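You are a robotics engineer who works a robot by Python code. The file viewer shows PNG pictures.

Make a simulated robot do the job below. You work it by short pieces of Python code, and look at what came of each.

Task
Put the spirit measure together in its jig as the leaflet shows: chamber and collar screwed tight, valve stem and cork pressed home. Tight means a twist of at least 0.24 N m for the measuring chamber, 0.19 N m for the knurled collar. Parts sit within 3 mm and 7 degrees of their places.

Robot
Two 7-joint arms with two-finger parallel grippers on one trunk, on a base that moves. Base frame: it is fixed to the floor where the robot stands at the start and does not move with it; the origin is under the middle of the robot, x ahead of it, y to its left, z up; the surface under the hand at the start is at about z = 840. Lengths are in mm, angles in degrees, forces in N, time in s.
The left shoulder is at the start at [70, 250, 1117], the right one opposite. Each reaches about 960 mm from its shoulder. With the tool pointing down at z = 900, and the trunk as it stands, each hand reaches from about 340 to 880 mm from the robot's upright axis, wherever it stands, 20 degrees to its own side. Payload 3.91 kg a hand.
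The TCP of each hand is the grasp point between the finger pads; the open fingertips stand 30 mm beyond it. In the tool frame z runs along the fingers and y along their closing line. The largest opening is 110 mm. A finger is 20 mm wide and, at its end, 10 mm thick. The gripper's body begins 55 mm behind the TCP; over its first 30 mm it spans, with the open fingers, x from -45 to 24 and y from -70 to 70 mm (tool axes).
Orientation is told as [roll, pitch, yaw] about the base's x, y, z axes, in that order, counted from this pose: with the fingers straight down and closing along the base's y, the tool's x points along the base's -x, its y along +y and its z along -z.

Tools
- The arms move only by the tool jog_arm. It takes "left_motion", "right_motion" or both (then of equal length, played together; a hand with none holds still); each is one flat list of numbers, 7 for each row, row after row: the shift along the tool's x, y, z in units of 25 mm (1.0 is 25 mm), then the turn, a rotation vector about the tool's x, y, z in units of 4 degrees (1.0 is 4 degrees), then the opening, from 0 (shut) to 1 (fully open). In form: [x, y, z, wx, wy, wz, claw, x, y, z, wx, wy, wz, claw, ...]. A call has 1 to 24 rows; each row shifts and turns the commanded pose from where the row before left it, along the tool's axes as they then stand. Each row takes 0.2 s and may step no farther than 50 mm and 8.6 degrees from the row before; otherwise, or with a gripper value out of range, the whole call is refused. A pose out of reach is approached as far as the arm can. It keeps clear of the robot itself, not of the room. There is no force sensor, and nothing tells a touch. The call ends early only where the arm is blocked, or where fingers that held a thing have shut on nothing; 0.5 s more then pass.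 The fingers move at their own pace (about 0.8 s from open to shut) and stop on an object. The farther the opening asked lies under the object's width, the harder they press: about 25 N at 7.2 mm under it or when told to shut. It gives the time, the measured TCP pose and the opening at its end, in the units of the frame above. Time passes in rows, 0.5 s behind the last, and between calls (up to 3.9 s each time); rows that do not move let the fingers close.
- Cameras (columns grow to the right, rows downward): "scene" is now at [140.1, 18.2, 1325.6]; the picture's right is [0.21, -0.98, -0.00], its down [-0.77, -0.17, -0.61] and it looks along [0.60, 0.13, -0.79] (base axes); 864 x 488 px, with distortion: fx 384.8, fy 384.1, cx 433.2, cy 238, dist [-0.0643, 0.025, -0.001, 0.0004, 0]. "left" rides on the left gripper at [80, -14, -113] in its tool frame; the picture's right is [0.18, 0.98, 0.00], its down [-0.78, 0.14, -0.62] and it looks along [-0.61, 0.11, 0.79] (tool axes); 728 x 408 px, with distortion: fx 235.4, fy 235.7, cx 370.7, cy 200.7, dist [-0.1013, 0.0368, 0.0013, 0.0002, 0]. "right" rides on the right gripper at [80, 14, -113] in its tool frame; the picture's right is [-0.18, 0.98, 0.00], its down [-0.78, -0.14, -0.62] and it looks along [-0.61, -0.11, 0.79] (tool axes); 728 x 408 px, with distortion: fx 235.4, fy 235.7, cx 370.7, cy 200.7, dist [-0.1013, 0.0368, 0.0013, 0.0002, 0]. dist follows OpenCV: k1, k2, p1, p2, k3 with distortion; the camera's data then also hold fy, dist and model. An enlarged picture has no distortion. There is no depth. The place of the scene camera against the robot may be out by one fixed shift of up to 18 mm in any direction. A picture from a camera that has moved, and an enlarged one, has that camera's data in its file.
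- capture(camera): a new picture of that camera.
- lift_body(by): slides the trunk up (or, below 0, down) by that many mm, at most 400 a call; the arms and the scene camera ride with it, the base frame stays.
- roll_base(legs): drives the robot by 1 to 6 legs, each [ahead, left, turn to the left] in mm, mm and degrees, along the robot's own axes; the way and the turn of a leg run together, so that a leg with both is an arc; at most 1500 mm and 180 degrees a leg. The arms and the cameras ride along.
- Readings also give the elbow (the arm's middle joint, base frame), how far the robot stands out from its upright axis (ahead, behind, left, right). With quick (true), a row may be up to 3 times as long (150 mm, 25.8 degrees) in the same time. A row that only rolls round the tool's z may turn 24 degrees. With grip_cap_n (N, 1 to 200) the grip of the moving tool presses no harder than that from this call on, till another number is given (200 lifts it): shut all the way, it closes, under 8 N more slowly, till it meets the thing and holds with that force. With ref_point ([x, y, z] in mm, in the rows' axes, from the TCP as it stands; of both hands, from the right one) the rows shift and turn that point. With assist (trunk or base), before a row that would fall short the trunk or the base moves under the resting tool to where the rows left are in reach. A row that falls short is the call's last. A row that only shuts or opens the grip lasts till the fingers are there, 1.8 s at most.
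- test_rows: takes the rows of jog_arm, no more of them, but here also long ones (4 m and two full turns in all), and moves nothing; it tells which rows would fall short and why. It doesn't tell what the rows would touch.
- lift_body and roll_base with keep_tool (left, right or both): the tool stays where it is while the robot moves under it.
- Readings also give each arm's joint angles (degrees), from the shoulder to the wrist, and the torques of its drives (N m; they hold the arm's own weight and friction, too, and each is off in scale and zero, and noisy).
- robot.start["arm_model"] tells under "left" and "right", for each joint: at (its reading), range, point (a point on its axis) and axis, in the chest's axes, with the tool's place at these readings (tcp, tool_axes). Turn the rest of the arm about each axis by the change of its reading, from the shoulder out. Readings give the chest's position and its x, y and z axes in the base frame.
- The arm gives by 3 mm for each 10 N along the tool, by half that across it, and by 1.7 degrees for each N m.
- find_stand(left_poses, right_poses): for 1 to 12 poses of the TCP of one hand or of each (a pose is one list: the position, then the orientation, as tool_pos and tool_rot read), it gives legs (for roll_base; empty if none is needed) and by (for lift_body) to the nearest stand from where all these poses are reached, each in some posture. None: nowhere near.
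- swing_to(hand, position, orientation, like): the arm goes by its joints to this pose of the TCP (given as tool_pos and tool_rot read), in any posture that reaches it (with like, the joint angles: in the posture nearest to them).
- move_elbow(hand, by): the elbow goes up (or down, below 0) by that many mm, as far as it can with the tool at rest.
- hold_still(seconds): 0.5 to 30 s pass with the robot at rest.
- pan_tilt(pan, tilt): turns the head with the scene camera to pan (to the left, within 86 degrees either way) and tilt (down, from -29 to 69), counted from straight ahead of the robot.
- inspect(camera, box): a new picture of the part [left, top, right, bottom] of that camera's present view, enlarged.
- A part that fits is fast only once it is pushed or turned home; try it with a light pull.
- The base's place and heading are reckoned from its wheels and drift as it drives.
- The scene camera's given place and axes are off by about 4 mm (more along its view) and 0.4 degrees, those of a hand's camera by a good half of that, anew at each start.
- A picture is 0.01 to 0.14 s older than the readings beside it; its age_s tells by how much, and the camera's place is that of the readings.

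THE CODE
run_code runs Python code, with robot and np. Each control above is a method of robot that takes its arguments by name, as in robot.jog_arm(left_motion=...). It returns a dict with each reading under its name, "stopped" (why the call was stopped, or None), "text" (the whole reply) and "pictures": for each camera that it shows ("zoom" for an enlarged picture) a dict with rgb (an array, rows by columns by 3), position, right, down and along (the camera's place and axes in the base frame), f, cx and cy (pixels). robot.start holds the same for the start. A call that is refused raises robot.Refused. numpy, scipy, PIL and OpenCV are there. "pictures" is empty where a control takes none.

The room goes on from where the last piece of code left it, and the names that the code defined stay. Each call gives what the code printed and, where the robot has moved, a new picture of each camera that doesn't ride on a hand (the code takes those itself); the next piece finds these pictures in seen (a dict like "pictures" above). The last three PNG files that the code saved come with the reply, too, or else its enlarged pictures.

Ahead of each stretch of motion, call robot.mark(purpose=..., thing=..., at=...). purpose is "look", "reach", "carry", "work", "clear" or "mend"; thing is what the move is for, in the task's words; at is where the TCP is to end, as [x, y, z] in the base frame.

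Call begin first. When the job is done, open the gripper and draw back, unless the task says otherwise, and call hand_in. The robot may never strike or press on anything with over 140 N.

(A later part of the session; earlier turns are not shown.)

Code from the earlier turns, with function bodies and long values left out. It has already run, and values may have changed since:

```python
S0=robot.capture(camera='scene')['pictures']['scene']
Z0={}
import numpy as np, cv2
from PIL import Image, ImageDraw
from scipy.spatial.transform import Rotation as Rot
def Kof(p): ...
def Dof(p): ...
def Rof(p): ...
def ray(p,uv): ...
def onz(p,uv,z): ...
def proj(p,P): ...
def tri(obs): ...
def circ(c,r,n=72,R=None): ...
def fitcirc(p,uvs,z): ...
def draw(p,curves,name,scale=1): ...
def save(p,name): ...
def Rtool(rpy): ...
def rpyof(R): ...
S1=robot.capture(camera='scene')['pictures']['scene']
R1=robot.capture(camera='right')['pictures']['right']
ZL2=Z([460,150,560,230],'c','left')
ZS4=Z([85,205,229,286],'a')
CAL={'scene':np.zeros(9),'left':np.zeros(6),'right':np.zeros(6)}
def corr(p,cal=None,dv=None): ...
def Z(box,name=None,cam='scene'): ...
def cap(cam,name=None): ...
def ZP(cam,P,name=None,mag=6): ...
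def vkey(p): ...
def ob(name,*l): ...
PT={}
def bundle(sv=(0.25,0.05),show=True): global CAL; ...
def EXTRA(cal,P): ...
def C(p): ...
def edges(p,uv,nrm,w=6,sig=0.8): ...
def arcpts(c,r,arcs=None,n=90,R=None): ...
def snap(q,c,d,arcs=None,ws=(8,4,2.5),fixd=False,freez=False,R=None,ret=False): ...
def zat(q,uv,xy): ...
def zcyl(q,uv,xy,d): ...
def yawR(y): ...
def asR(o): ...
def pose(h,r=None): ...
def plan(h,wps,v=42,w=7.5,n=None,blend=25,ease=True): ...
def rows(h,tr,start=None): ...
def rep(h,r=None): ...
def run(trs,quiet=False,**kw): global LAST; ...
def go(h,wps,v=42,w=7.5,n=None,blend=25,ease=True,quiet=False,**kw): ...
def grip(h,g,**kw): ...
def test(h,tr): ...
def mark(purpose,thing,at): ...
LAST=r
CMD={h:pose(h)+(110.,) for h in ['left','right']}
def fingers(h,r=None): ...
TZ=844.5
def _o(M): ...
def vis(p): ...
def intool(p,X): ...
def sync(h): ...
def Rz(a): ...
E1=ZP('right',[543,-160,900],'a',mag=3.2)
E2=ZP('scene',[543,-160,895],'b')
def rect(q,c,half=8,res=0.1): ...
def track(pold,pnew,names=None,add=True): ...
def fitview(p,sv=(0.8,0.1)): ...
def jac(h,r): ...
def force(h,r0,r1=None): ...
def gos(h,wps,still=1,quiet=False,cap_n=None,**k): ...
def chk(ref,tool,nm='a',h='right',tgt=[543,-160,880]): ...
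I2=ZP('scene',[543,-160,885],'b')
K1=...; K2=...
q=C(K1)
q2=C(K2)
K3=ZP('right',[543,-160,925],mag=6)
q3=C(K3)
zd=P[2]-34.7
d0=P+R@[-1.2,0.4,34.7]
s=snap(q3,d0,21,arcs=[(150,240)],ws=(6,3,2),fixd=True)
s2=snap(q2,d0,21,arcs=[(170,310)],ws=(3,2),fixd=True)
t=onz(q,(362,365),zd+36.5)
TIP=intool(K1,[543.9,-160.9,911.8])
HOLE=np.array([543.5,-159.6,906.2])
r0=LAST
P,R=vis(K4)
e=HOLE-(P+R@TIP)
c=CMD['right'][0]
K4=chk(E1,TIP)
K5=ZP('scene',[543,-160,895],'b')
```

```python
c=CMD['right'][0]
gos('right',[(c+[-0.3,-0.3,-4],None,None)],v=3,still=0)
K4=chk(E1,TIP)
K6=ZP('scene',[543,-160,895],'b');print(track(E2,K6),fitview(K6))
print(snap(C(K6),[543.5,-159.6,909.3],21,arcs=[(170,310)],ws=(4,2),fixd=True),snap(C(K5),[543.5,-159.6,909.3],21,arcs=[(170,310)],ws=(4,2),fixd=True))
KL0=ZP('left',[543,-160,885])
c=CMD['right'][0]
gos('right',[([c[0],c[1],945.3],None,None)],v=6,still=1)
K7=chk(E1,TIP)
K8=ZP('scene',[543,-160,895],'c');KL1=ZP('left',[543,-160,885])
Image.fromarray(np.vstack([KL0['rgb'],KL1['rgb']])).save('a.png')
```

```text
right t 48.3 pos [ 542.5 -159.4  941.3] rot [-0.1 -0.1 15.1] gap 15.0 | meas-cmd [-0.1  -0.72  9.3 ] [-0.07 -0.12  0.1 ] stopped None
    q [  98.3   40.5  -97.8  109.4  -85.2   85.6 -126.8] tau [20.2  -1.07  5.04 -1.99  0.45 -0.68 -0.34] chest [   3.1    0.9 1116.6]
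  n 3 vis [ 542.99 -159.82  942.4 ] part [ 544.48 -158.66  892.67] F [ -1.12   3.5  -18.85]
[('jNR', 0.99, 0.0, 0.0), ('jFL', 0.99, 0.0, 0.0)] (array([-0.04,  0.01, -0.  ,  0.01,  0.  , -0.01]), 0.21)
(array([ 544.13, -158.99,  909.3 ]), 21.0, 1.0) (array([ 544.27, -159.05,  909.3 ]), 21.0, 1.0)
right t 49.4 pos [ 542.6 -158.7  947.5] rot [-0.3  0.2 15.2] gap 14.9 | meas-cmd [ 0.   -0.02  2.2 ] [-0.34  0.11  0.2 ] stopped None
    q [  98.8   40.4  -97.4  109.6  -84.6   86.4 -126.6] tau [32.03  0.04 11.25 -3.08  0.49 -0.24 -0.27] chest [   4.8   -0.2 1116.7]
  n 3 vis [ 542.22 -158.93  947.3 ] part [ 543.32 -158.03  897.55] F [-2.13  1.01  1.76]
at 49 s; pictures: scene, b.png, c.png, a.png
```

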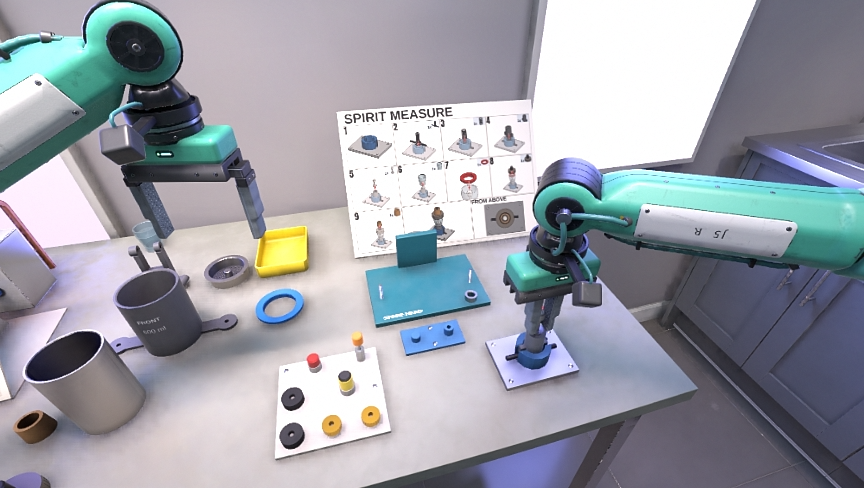

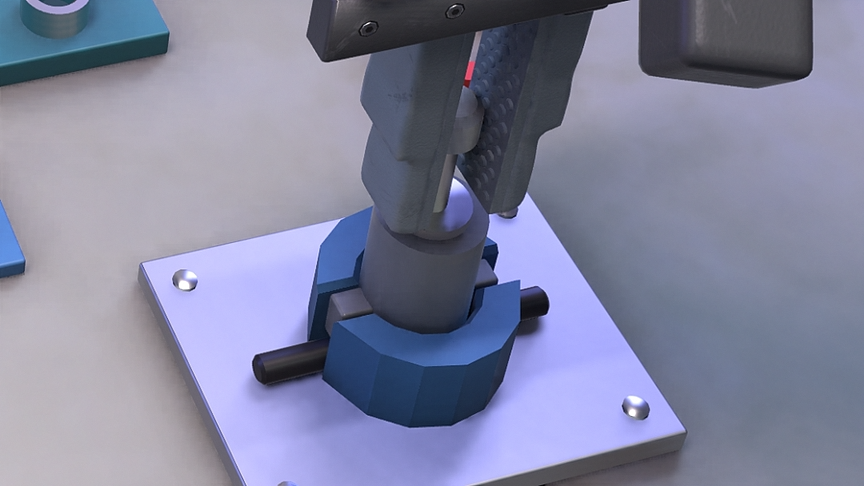

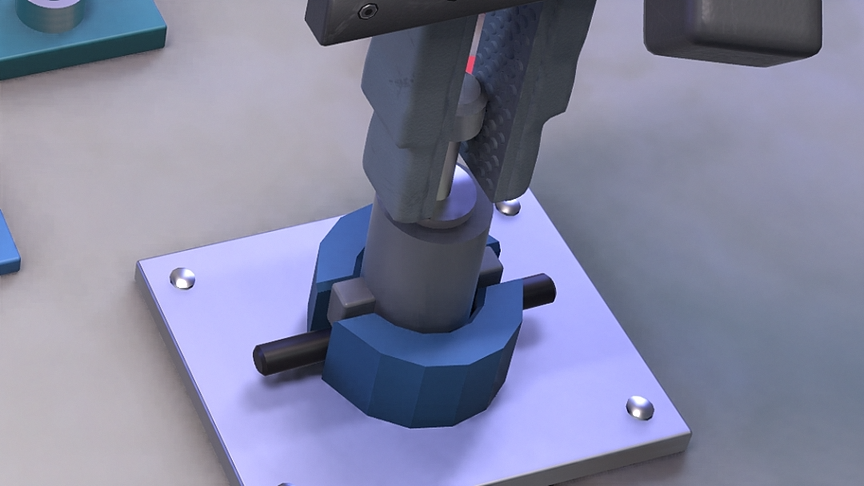

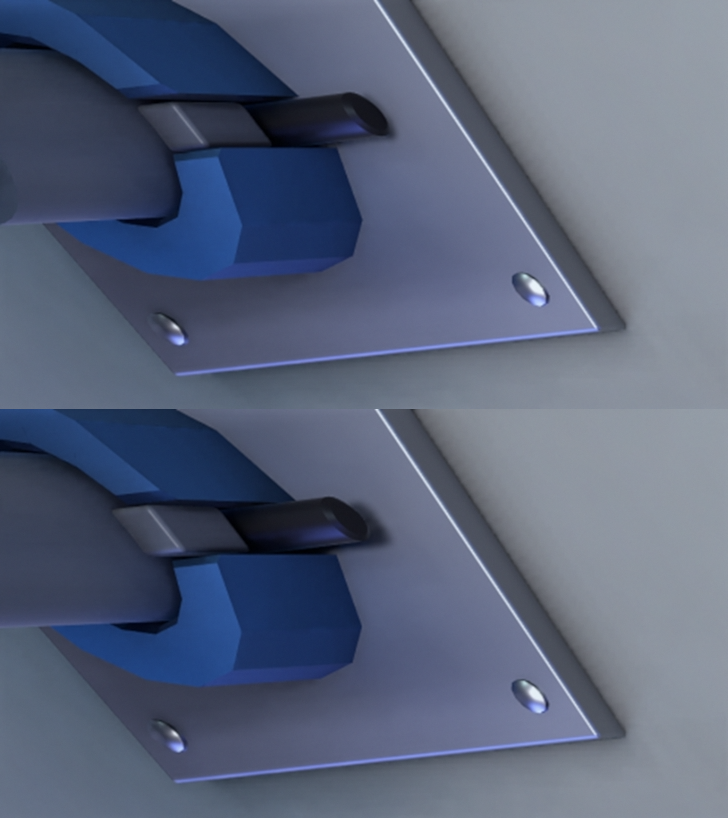

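```python
c=CMD['right'][0]
gos('right',[([c[0],c[1]-0.8,940],None,None)],v=3,still=0)
print(force('right',r0))
mark('clear','valve stem',[570,-400,1030])
grip('right',34)
c=CMD['right'][0]
gos('right',[([c[0],c[1],1010],15,36),([570,-400,1030],15,62)],v=40,blend=25,still=0)
M1=ZP('scene',[543,-160,900],'a');M2=ZP('right',[543,-160,900],'b',mag=3.5)
q=corr(S0)
print('back edge',onz(q,[(160,86),(300,80),(420,74)],TZ),'front',onz(q,[(20,347),(400,334),(767,313)],TZ))
print('legs',onz(q,[(259,431),(572,415)],0))
q=corr(S1);print('wall foot',onz(q,[(612,338),(660,325)],0))
r=robot.find_stand(left_poses=[[830,620,912,0,0,15],[820,610,1040,0,0,15],[543,-160,975,0,0,15],[543,-160,1060,0,0,15],[333,485,880,0,0,15],[416,530,885,0,0,15]],right_poses=[[662,-201,877,0,0,15],[543,-160,1000,0,0,15]])
print(r['text'])
```

```text
right t 50.3 pos [ 542.6 -160.9  942.7] rot [ 0.   0.1 15.1] gap 14.9 | meas-cmd [ 0.   -1.42  2.7 ] [-0.03  0.1   0.1 ] stopped None
    q [  98.2   40.9  -97.5  109.6  -84.9   85.8 -126.9] tau [30.02  0.77 10.06 -2.89 -0.1   0.02 -0.34] chest [   4.6    0.1 1116.8]
[-0.3  -0.95 -1.8 ]
right t 50.8 pos [ 542.6 -160.9  940.5] rot [ 0.   0.2 15.1] gap 33.9 | meas-cmd [ 0.   -1.42  0.5 ] [-0.05  0.19  0.1 ] stopped None
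    q [  98.2   40.8  -97.6  109.6  -84.9   85.8 -126.9] tau [30.14  0.77 11.15 -3.46  0.02 -0.11 -0.38] chest [   4.8    0.  1116.7]
right t 53.8 pos [ 570.8 -402.5 1030.7] rot [ 0.1  0.  14.9] gap 61.0 | meas-cmd [ 0.8 -2.5  0.7] [ 0.1   0.03 -0.1 ] stopped None
    q [ 105.4   63.9  -94.4   99.2  -81.7   97.9 -159.2] tau [25.36 -2.05 10.55 -3.75 -0.05 -0.21 -0.37] chest [   4.2   -0.8 1117.3]
back edge [[831.84 837.82 844.5 ]
 [918.07 506.81 844.5 ]
 [999.96 229.82 844.5 ]] front [[ 213.46  600.29  844.5 ]
 [ 346.16  100.9   844.5 ]
 [ 481.48 -400.97  844.5 ]]
legs [[ 269.64  613.85    0.  ]
 [ 533.33 -364.67    0.  ]]
wall foot [[ 1268.6   -800.33     0.  ]
 [ 1340.42 -1054.55     0.  ]]
legs: [[225.0, 0.0, 0.0], [0.0, 0.0, -15.0]]
by: 100.0
at 54 s; pictures: scene, a.png, b.png
```

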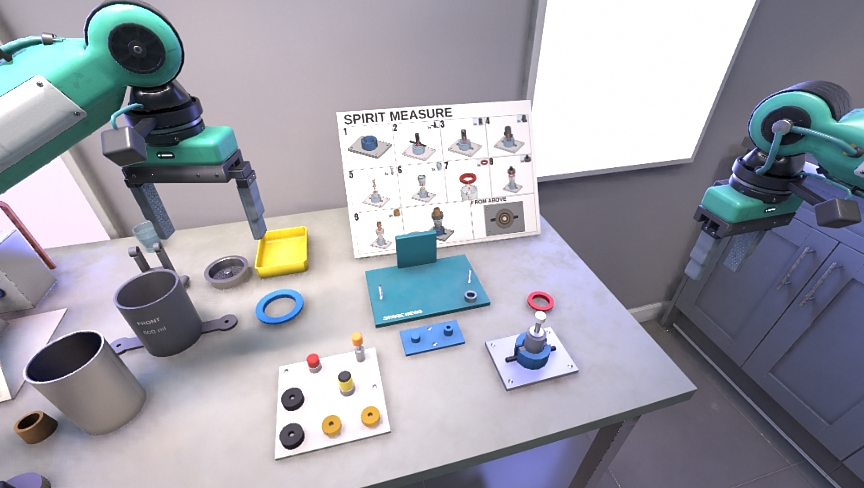

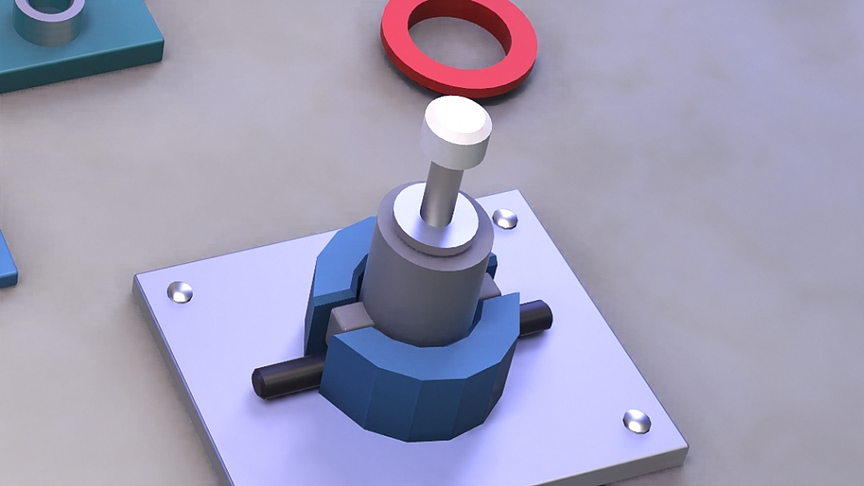

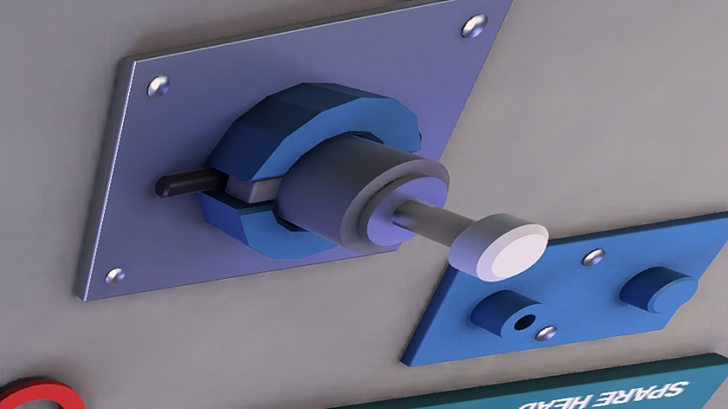

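```python
ob('jNR',M2,(159.5,86.5));ob('jFR',M2,(115,275));ob('jNL',M2,(474,26.5));ob('sN',M2,(594,257.5));ob('sF',M2,(546,333))
print(track(I2,M1))
ob('st2',M2,(520,256),M1,(458,117))
bundle(sv=(0.6,0.1),show=False);print(PT['st2'],CAL)
print('hinge L',tri([(C(Z0['cham']),(356,247)),(C(ZL2),(325,313)),(C(ZS4),(321,269))]))
L2=cap('left');Image.fromarray(cv2.resize(L2['rgb'],None,fx=2,fy=2,interpolation=cv2.INTER_CUBIC)).save('a.png')
Image.fromarray(cv2.resize(S0['rgb'][:260,:400],None,fx=3.5,fy=3.5,interpolation=cv2.INTER_CUBIC)).save('b.png')
Z([0,140,260,330],'c');
```

```text
[('jFL', 0.93, 0.0, 0.1), ('jFR', 0.88, 0.0, 0.1), ('jNR', 0.97, 0.0, 0.2)]
[ 542.9  -159.77  945.87] {'scene': array([ 1.4 , -2.11,  0.14,  0.1 , -0.17,  0.  ,  6.29, -6.28,  2.12]), 'left': array([ 0.43, -0.69,  2.18,  0.07,  0.04,  0.06]), 'right': array([-0.37,  0.43, -3.04, -0.1 ,  0.11,  0.01])}
hinge L (array([633.02, 464.25, 991.07]), array([0.83, 1.2 , 0.37]))
at 54 s; pictures: a.png, b.png, c.png
```

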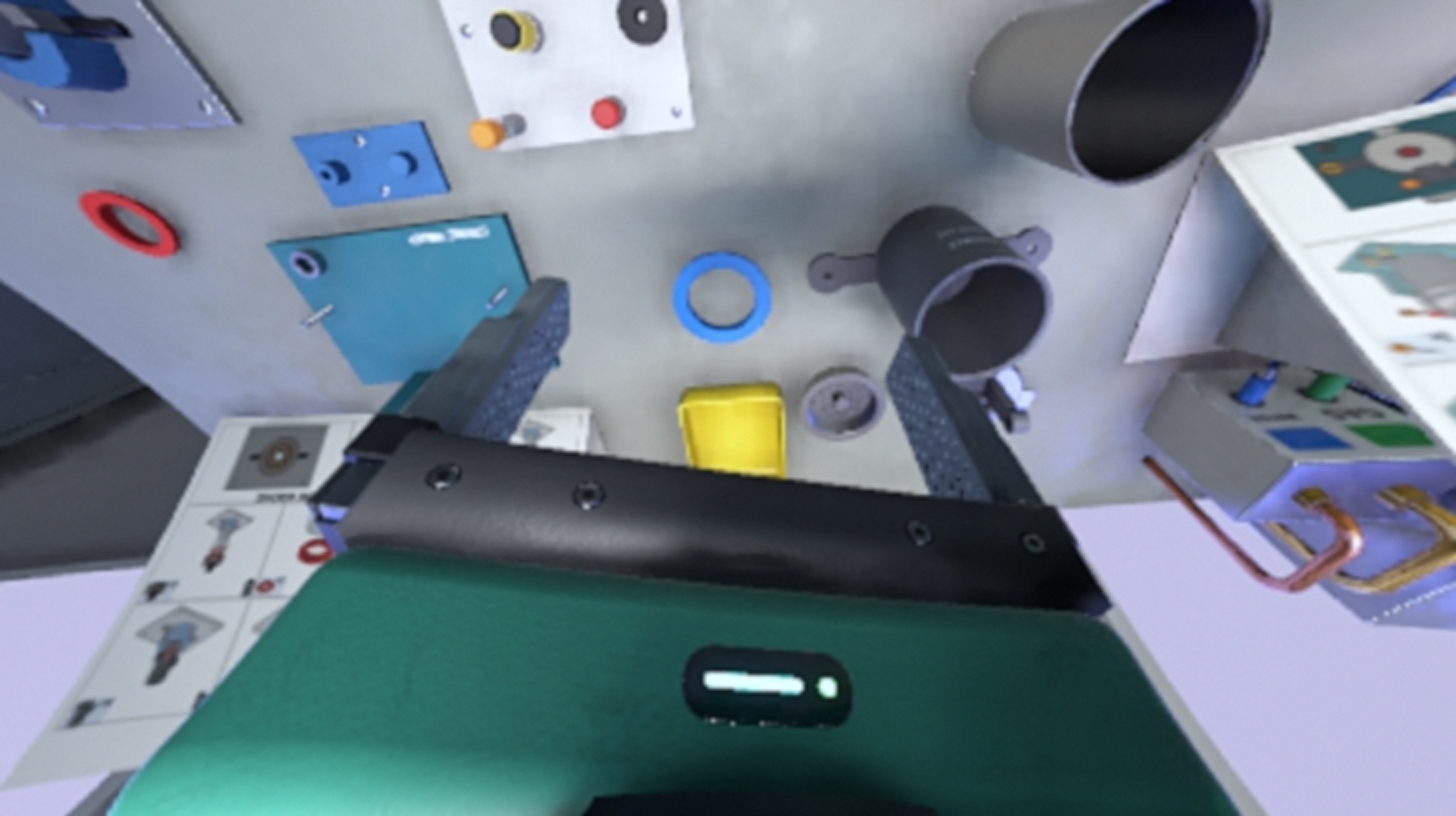

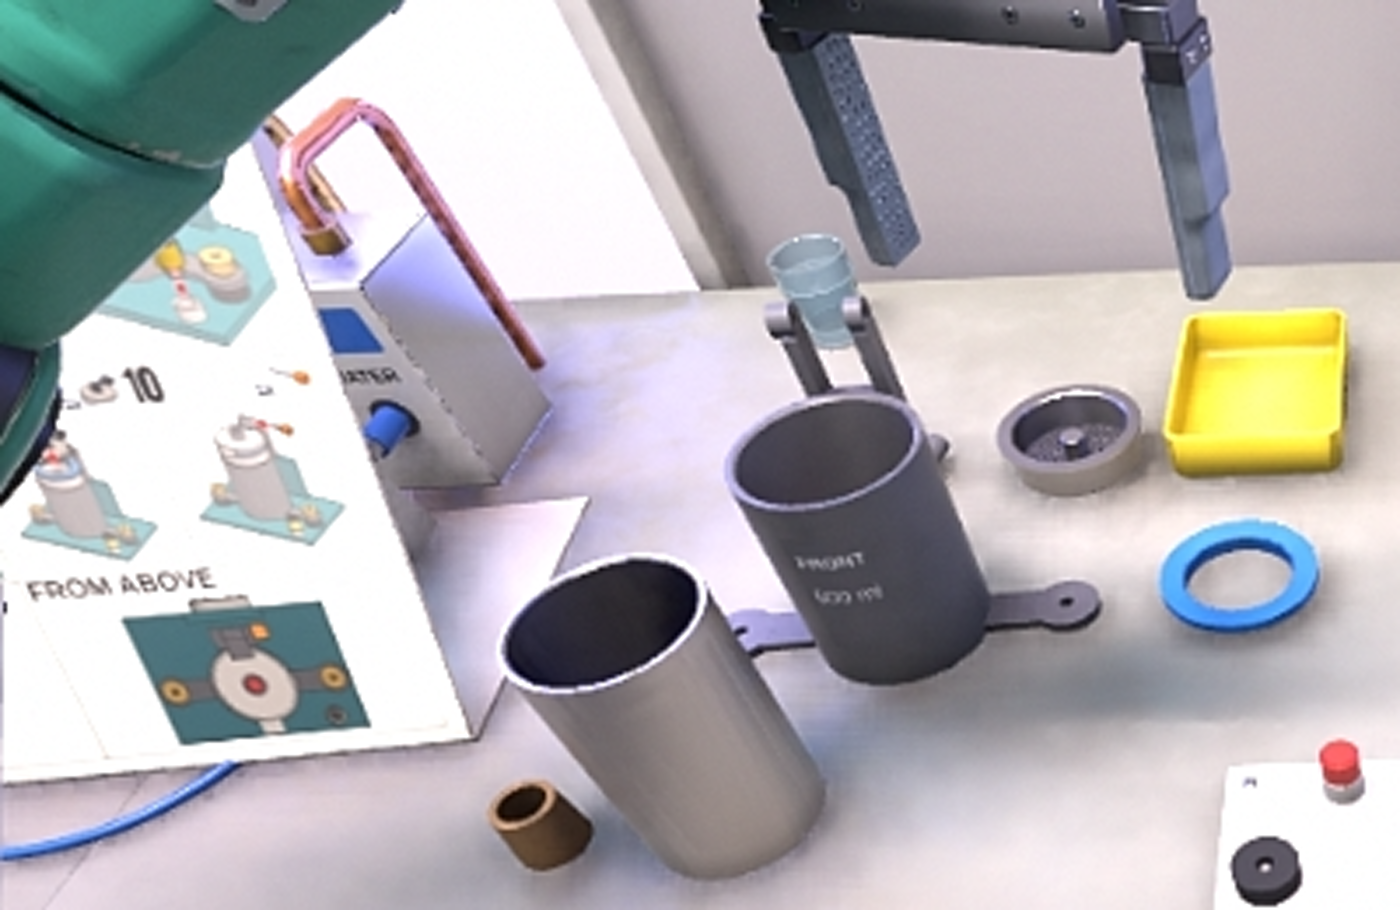

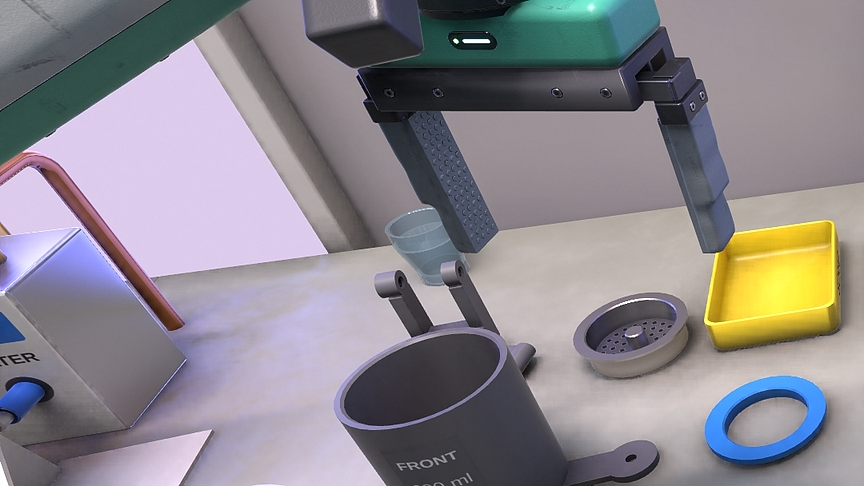

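```python
qs=C(S0);ql=C(L2)
f=lambda u:(np.array(u)+.5)/3.5-.5; g=lambda u:(np.array(u)+.5)/2-.5
print('cup rim c',tri([(qs,f((604,624))),(ql,g((1170,80)))]))
print('pot rim c',tri([(qs,f((826,450))),(ql,g((982,320)))]))
print('leaf corner',tri([(qs,f((470,738))),(ql,g((1215,150)))]))
print('box corners',tri([(qs,f((360,288))),(ql,g((1292,462)))]),tri([(qs,f((425,213))),(ql,g((1237,519)))]))
print('pipe',tri([(qs,f((352,105))),(ql,g((1290,586)))]),tri([(qs,f((535,365))),(ql,g((1148,460)))]))
n1=np.cross(ray(qs,f((470,738))),ray(qs,f((250,140))));n2=np.cross(ray(ql,g((1215,150))),ray(ql,g((1456,462))));d=np.cross(n1,n2);d/=np.linalg.norm(d);print('leaf edge dir',d)
print('right leaflet top-left',tri([(C(S1),(337,112)),(C(R1),(725,311))]),'bottom-left',tri([(C(S1),(355,257)),(C(R1),(599,156))]))
zc=tri([(qs,f((604,624))),(ql,g((1170,80)))])[0][2]
print('cup rim',fitcirc(qs,[f(u) for u in [(502,650),(560,693),(670,660),(708,595),(660,556),(560,585)]],zc))
print('cup base',fitcirc(qs,[f(u) for u in [(668,865),(710,878),(770,868),(810,840),(826,800)]],TZ))
def lean(yaw,t): return Rtool([0,-t,yaw])
print(lean(20,30)[:,2])
CHP=np.array([830,620,896.])
for t in [20,25,30,35]:
    Rl=lean(22,t);tcp=CHP-Rl[:,2]*12
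    print(t,tcp)
    test('left',[(np.array([700,500,1120.]),lean(15,t*.6),70),(tcp+[-15,-6,110],Rl,70),(tcp+[0,0,45],Rl,70),(tcp,Rl,70)])
```

```text
cup rim c (array([443.81, 444.4 , 974.22]), array([0.65, 0.65]))
pot rim c (array([576.87, 426.75, 962.11]), array([1.15, 1.15]))
leaf corner (array([459.22, 606.42, 852.1 ]), array([1.43, 1.43]))
box corners (array([642.4 , 734.71, 971.35]), array([2.31, 2.31])) (array([708.28, 745.02, 976.69]), array([2.86, 2.86]))
pipe (array([ 746.22,  796.9 , 1012.79]), array([3.11, 3.11])) (array([754.81, 796.14, 847.67]), array([2.57, 2.57]))
leaf edge dir [0.49 0.18 0.85]
right leaflet top-left (array([ 938.31,  189.35, 1108.14]), array([0.68, 0.68])) bottom-left (array([789.28, 157.84, 851.76]), array([0.7, 0.7]))
cup rim (array([444.71, 441.98, 974.22]), np.float64(77.55), np.float64(0.89))
cup base (array([449.86, 450.58, 844.5 ]), np.float64(76.58), np.float64(0.99))
[ 0.47  0.17 -0.87]
20 [826.19 618.46 907.28]
4 rows: left hand would fall short: row 3, 4 (row 3: the arm is stretched; short by 18.0 mm and 0.0 degrees; no clear posture reaches the last pose from here; it does with the base 100.0 mm ahead and 0.0 to the left; it does with the tool turned by [11.0, -28.0, 0.0] degrees about the base axes; with assist the robot looks for a place from which the rows are in reach)
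25 [825.3  618.1  906.88]
4 rows: every row is in reach
30 [824.44 617.75 906.39]
4 rows: every row is in reach
35 [823.62 617.42 905.83]
4 rows: every row is in reach
at 54 s; pictures: scene
```

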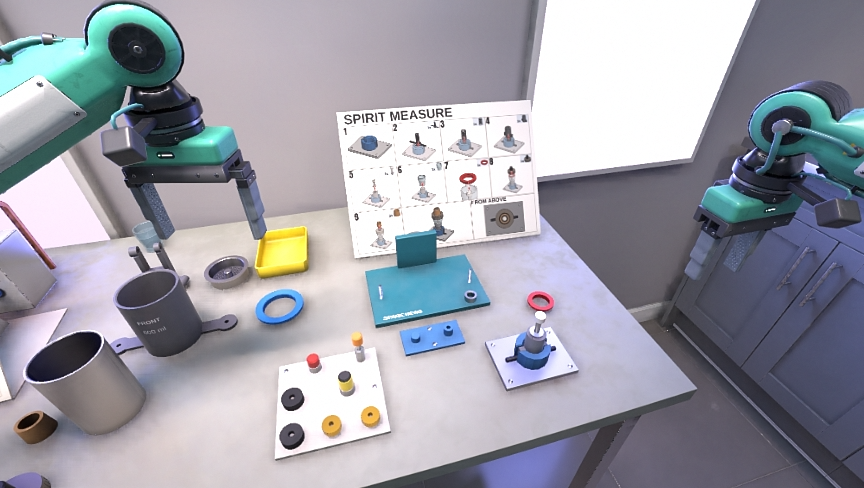

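```python
Rl=lean(22,30);tcp=CHP-Rl[:,2]*12
def atj(yaw,z,t=30): 
    R=lean(yaw,t);return (np.array([543.2,-160,z])-R[:,2]*12,R,70)
pre=tcp+[-14,-6,58]
test('left',[(np.array([720,500,1085.]),lean(17,23),80),(pre,Rl,76),(tcp,Rl,70),(tcp+[-20,-10,150],Rl,70),(np.array([650,300,1090.]),lean(5,30),70),atj(0,1030),atj(0,955),atj(-30,955),atj(-60,955),atj(-90,955),atj(-120,955),atj(-120,1030)])
mark('reach','measuring chamber',tcp)
gos('left',[([735,505,1080],lean(17,23),84),(pre,Rl,76)],v=40,blend=70,still=1)
print(LAST['left_elbow'])
N0=cap('left','a');N1=ZP('left',[830,620,880],'b',mag=3);N2=ZP('scene',[830,620,880],'c')
```

```text
12 rows: every row is in reach
left t 57.9 pos [809.3 612.6 966.5] rot [  0.1 -30.   22. ] gap 75.8 | meas-cmd [-1.14  0.85  2.11] [0.08 0.03 0.05] stopped None
    q [ 88.   48.7 -81.5  46.1  73.7 -65.6  21. ] tau [31.06  2.93 12.11 -1.46 -0.15  0.31  0.03] chest [   3.7    0.2 1116.8]
[349.6, 536.2, 1111.1]
at 58 s; pictures: scene, a.png, b.png, c.png
```

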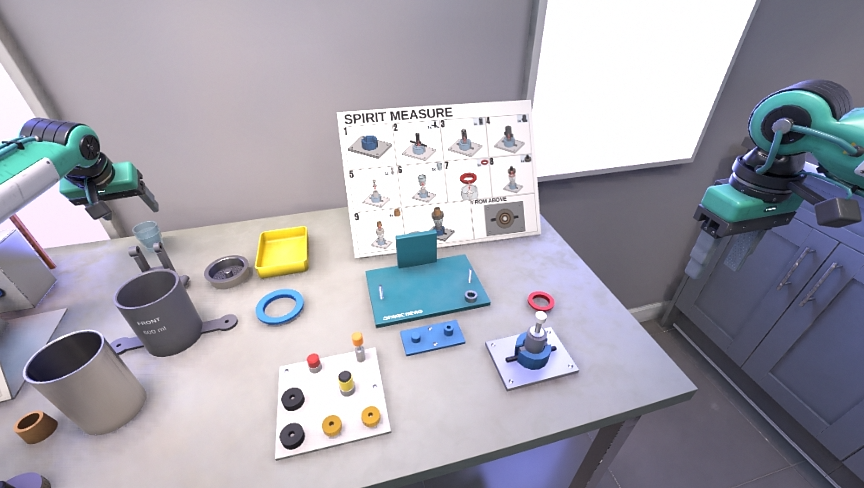

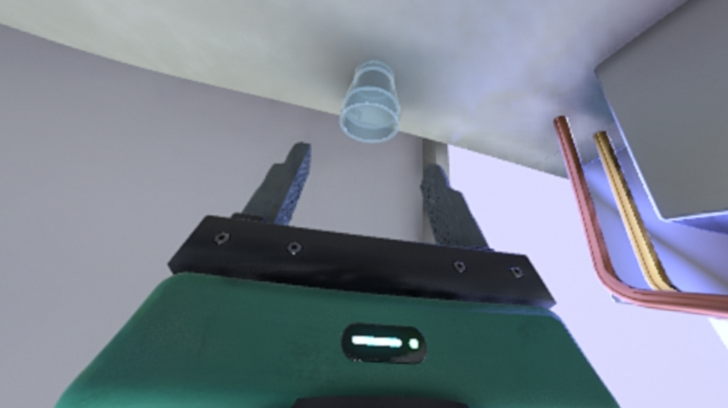

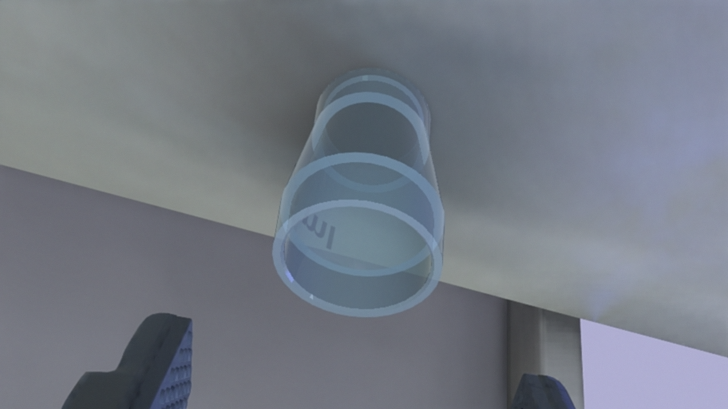

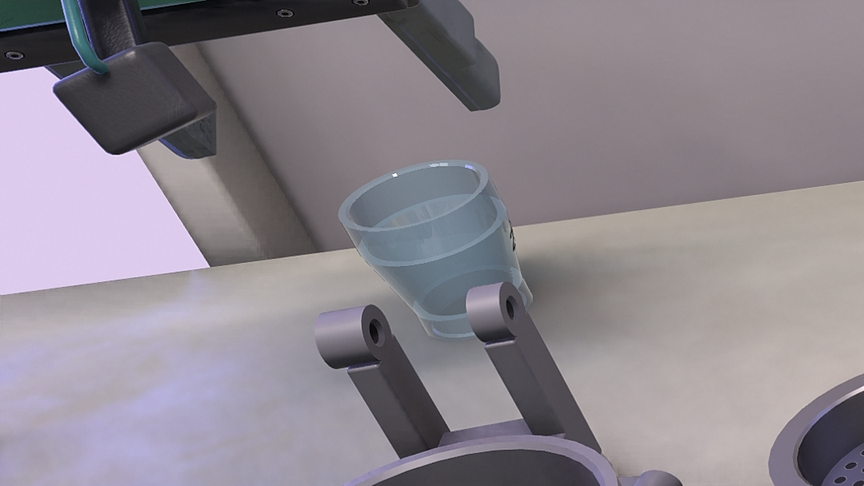

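```python
q=C(N1);q2=C(N2)
top=[(273,255),(290,222),(358,199),(420,222),(443,262),(420,303),(362,317),(300,298)]
bot=[(322,93),(335,77),(352,69),(373,67),(395,70),(415,82),(428,103)]
sh=[(283,192),(300,168),(330,155),(362,152),(400,161),(430,183),(444,210)]
print('bot',fitcirc(q,bot,844))
for z in [896,899,902,905]:
    c,d,_=fitcirc(q,top,z);s=snap(q,c,d,ws=(3,2));c2=onz(q2,(413,197),z);print(z,s,snap(q2,c2,s[1],ws=(4,2)))
for z in [882,885,888]: print(fitcirc(q,sh,z))
print('back edge',onz(q,[(0,165),(500,298),(728,353)],844)@[.966,.259,0],onz(q2,[(0,295),(863,181)],844)@[.966,.259,0])
N3=Z([240,100,482,236],None,'left');draw(C(N3),fingers('left'),'a',2)
```

```text
bot (array([828.22, 618.88, 844.  ]), np.float64(35.57), np.float64(0.18))
896 (array([832.26, 620.52, 896.  ]), np.float64(48.31), 0.99) (array([838.8, 626.8, 896. ]), np.float64(48.36), 0.93)
899 (array([829.07, 618.95, 899.  ]), np.float64(47.17), 0.99) (array([834.42, 622.66, 899.  ]), np.float64(48.0), 0.93)
902 (array([825.89, 617.36, 902.  ]), np.float64(46.02), 0.99) (array([827.91, 617.12, 902.  ]), np.float64(43.25), 0.86)
905 (array([822.7 , 615.79, 905.  ]), np.float64(44.89), 0.99) (array([823.48, 613.18, 905.  ]), np.float64(42.91), 0.84)
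(array([830.16, 619.57, 882.  ]), np.float64(47.75), np.float64(0.1))
(array([827.33, 618.16, 885.  ]), np.float64(46.74), np.float64(0.1))
(array([824.51, 616.76, 888.  ]), np.float64(45.72), np.float64(0.1))
back edge [1022.54 1022.17 1018.39] [1027.43 1026.21]
at 58 s; pictures: a.png
```

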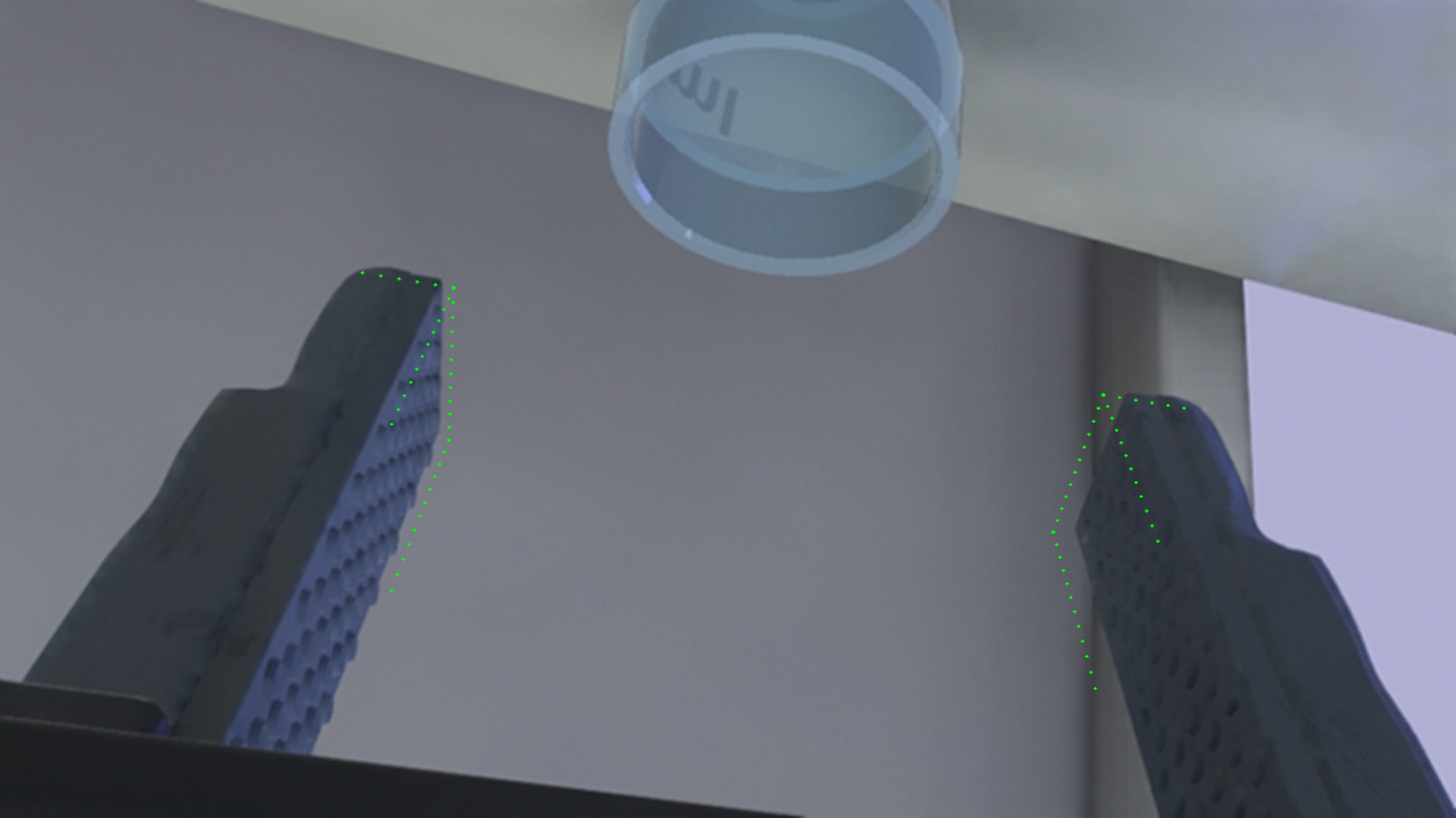

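```python
tcp=np.array([828.2,618.6,892])-Rl[:,2]*15
print(vis(N1)[0])
gos('left',[(tcp+[-3,-1.5,22],Rl,70),(tcp+[0.3,-0.4,-1.8],Rl,62)],v=18,still=1)
print(LAST['left_elbow'])
N4=ZP('left',[828,618,875],'a',mag=2.6)
q=C(N4);s=snap(q,[828.2,618.6,900],47,ws=(8,4,2),freez=True);print(s,intool(N4,s[0]));s=snap(q,[828.2,618.6,900],47,ws=(8,4,2));print(s,intool(N4,s[0]))
draw(q,[circ([828.2,618.6,900],23.5),circ([828.2,618.6,884],23.5),circ([828.2,618.6,844],17.7)],'a',2)
```

```text
[807.94 613.05 966.45]
left t 59.4 pos [819.2 616.7 904.3] rot [ -0.1 -30.2  22.1] gap 63.1 | meas-cmd [-2.35  1.31  1.11] [-0.01 -0.22  0.05] stopped None
    q [ 82.3  45.7 -79.9  40.1  73.9 -59.7  18.7] tau [31.88  5.6  10.84 -0.63 -0.19  0.47  0.15] chest [   3.8    0.2 1116.8]
[359.8, 522.9, 1081.3]
(array([830.18, 618.84, 898.43]), 47.0, 0.96) [-5.56 -2.22  9.54]
(array([827.12, 617.29, 900.  ]), np.float64(45.81), 0.96) [-3.4  -2.51  6.46]
at 59 s; pictures: scene, a.png
```

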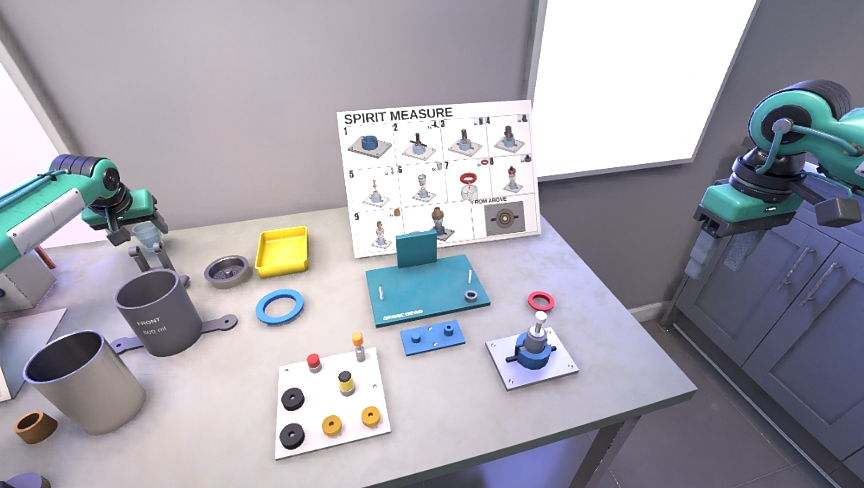

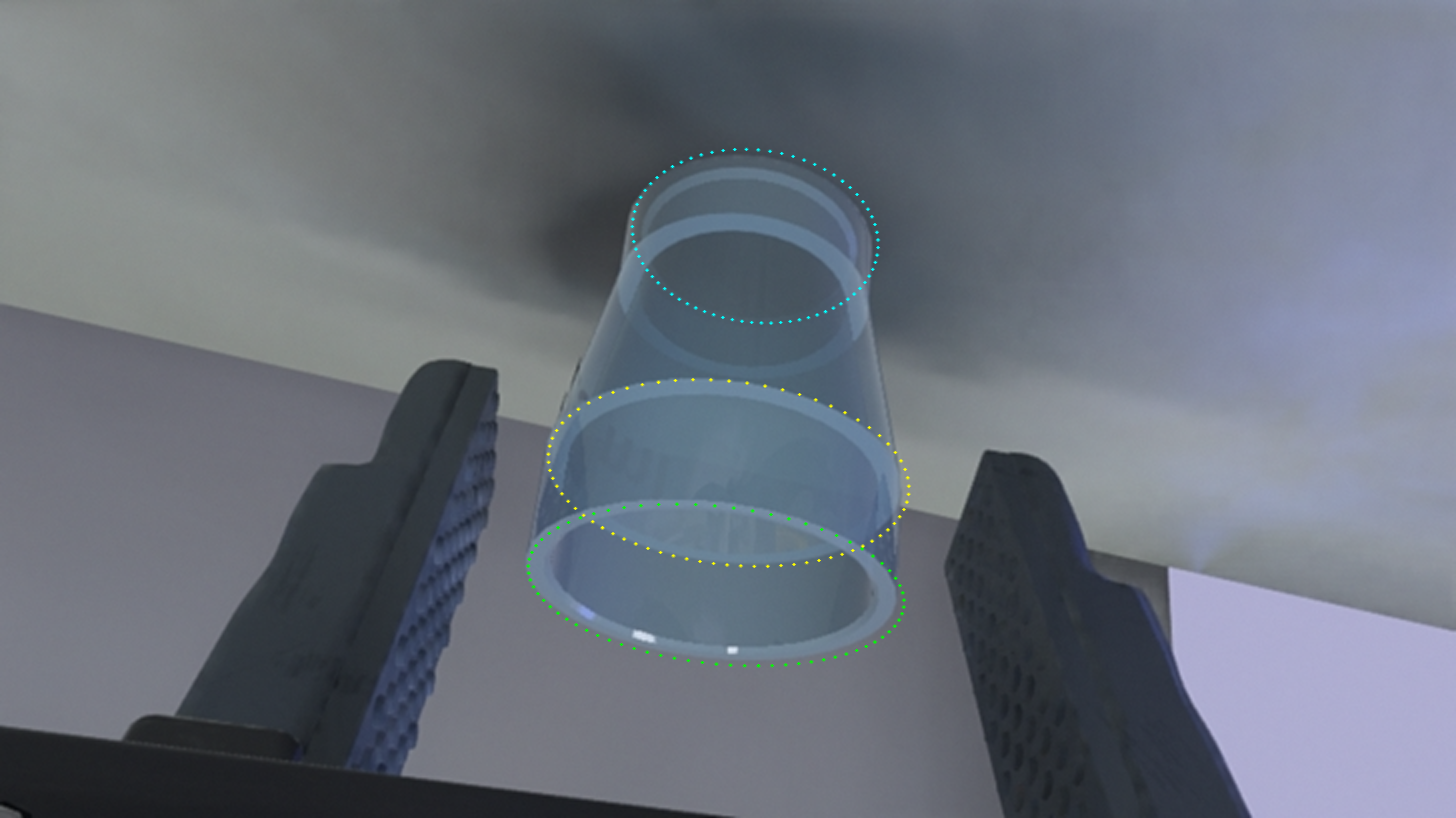

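```python
c=CMD['left'][0];c2=c-2.0*Rl[:,1]+[0.6,0.2,0]
run({'left':[(c2,Rl,55),(c2,Rl,0)]},grip_cap_n=20)
N5=ZP('left',[828,618,875],'c',mag=2.6)
if 42<LAST['left_finger_gap']<48.5:
    pj,Rj,_=atj(0,1004);pj=np.array([543.2,-160,1004])-Rj[:,2]*15
    mark('carry','measuring chamber',pj-[0,0,52])
    gos('left',[(c2+[-8,-4,70],Rl,None),([770,540,1075],lean(20,30),None),([640,250,1075],lean(8,30),None),(pj+[0,0,30],Rj,None),(pj,Rj,None)],v=47,blend=45,still=1)
    print(LAST['left_elbow'])
    O1=ZP('left',[543,-160,940],'a',mag=1.8);O2=ZP('right',[543,-160,925],'b',mag=2.6)
```

```text
left t 60.3 pos [822.1 615.  904.2] rot [ -0.1 -30.1  22.1] gap 46.8 | meas-cmd [-0.8   1.26  1.01] [-0.04 -0.13  0.05] stopped None
    q [ 82.5  45.3 -79.9  39.5  73.9 -59.9  18.5] tau [31.07  5.86 10.68 -0.62 -0.16  0.39  0.14] chest [   3.8    0.1 1116.8]
left t 66.3 pos [ 535.6 -159.5 1018.4] rot [ -0.2 -30.2   0.3] gap 46.7 | meas-cmd [-0.1   0.5   1.41] [-0.17 -0.2   0.2 ] stopped None
    q [ 96.4  -2.6 -86.1  94.9  66.4 -96.4  95.5] tau [27.61  4.19 15.88 -2.17 -0.53 -0.31  0.18] chest [   4.6   -2.7 1115.2]
[467.3, 211.9, 1163.8]
at 66 s; pictures: scene, c.png, a.png, b.png
```

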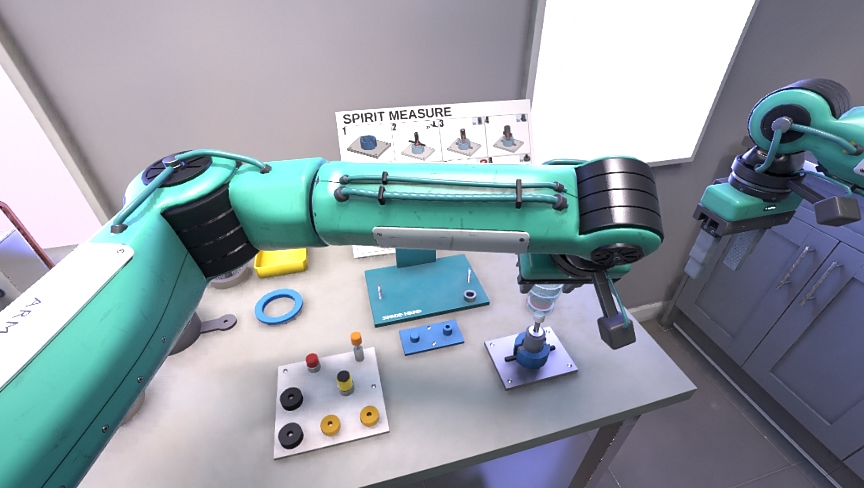

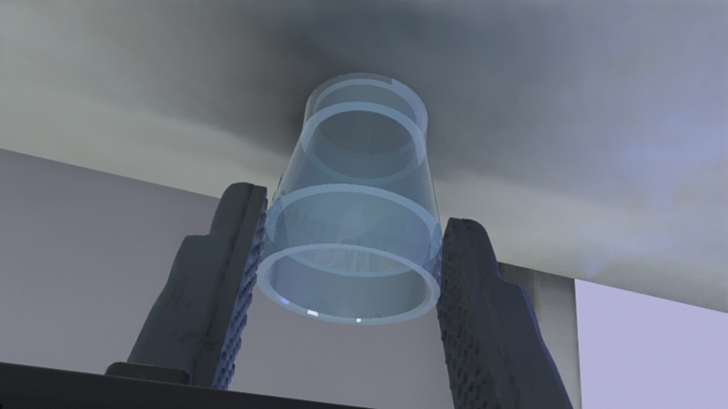

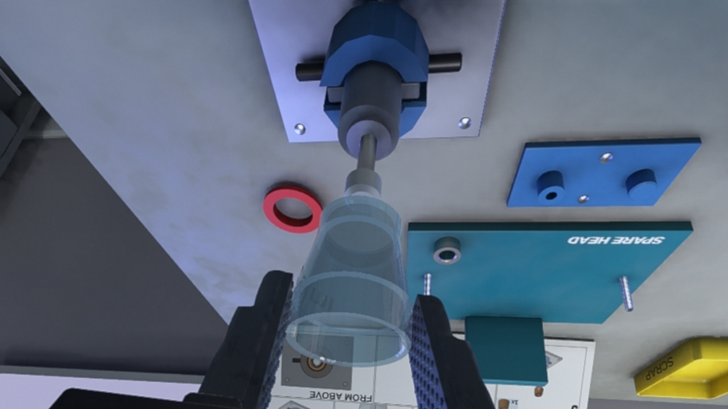

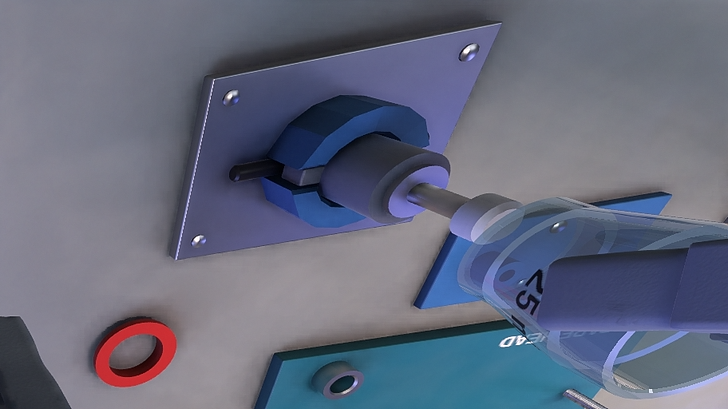

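```python
O3=ZP('scene',[543,-160,915]);print(track(I2,O3),track(M2,O2,['jNR','jFR','jNL']))
O4=ZP('left',[543,-160,890],'b',mag=3.2)
ob('jFR',O1,(300,129));ob('jFL',O1,(464.5,123));ob('sN',O1,(606.5,157.5));ob('sF',O1,(583.5,198.5))
bundle(sv=(0.6,0.1),show=False);print(CAL)
P,R=vis(O1);print(P,rpyof(R))
O5=ZP('left',[543,-160,985],None,mag=3);O6=ZP('right',[543,-160,985],None,mag=3);O7=ZP('scene',[543,-160,975])
top=P+R@[-3.6,-0.3,7.2];print(top)
def chmodel(top,ax=np.array([0,0,1.])):
    Rm=Rot.align_vectors([ax],[[0,0,1]])[0].as_matrix()
    return [circ(top,23.2,R=Rm),circ(top-16*ax,23.2,R=Rm),circ(top-45*ax,17.6,R=Rm),circ(top-55.5*ax,17.6,R=Rm)]
for i,p in enumerate([O5,O6,O7]): draw(C(p),chmodel(top),'t%d'%i,1.6)
ims=[np.array(Image.open('t%d.png'%i)) for i in range(3)]
import os
for i in range(3): os.remove('t%d.png'%i)
Image.fromarray(np.vstack(ims[:2])).save('a.png');Image.fromarray(ims[2]).save('c.png')
```

```text
[('jFL', 0.94, 0.1, 0.0), ('jFR', 0.9, 0.1, 0.0), ('jNR', 0.93, 0.1, 0.1)] [('jNR', 0.94, -0.1, 0.0), ('jFR', 0.98, 0.1, -0.1), ('jNL', 0.93, -0.2, -0.2)]
{'scene': array([ 1.4 , -2.11,  0.26,  0.09, -0.17,  0.  ,  6.54, -6.26,  1.55]), 'left': array([ 0.45, -0.33,  2.67,  0.05,  0.05,  0.13]), 'right': array([-0.44,  0.21, -2.11, -0.09,  0.11,  0.02])}
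[ 536.56 -158.73 1017.6 ] [ -0.08 -30.23   0.05]
[ 543.29 -159.03 1013.19]
at 66 s; pictures: b.png, a.png, c.png
```

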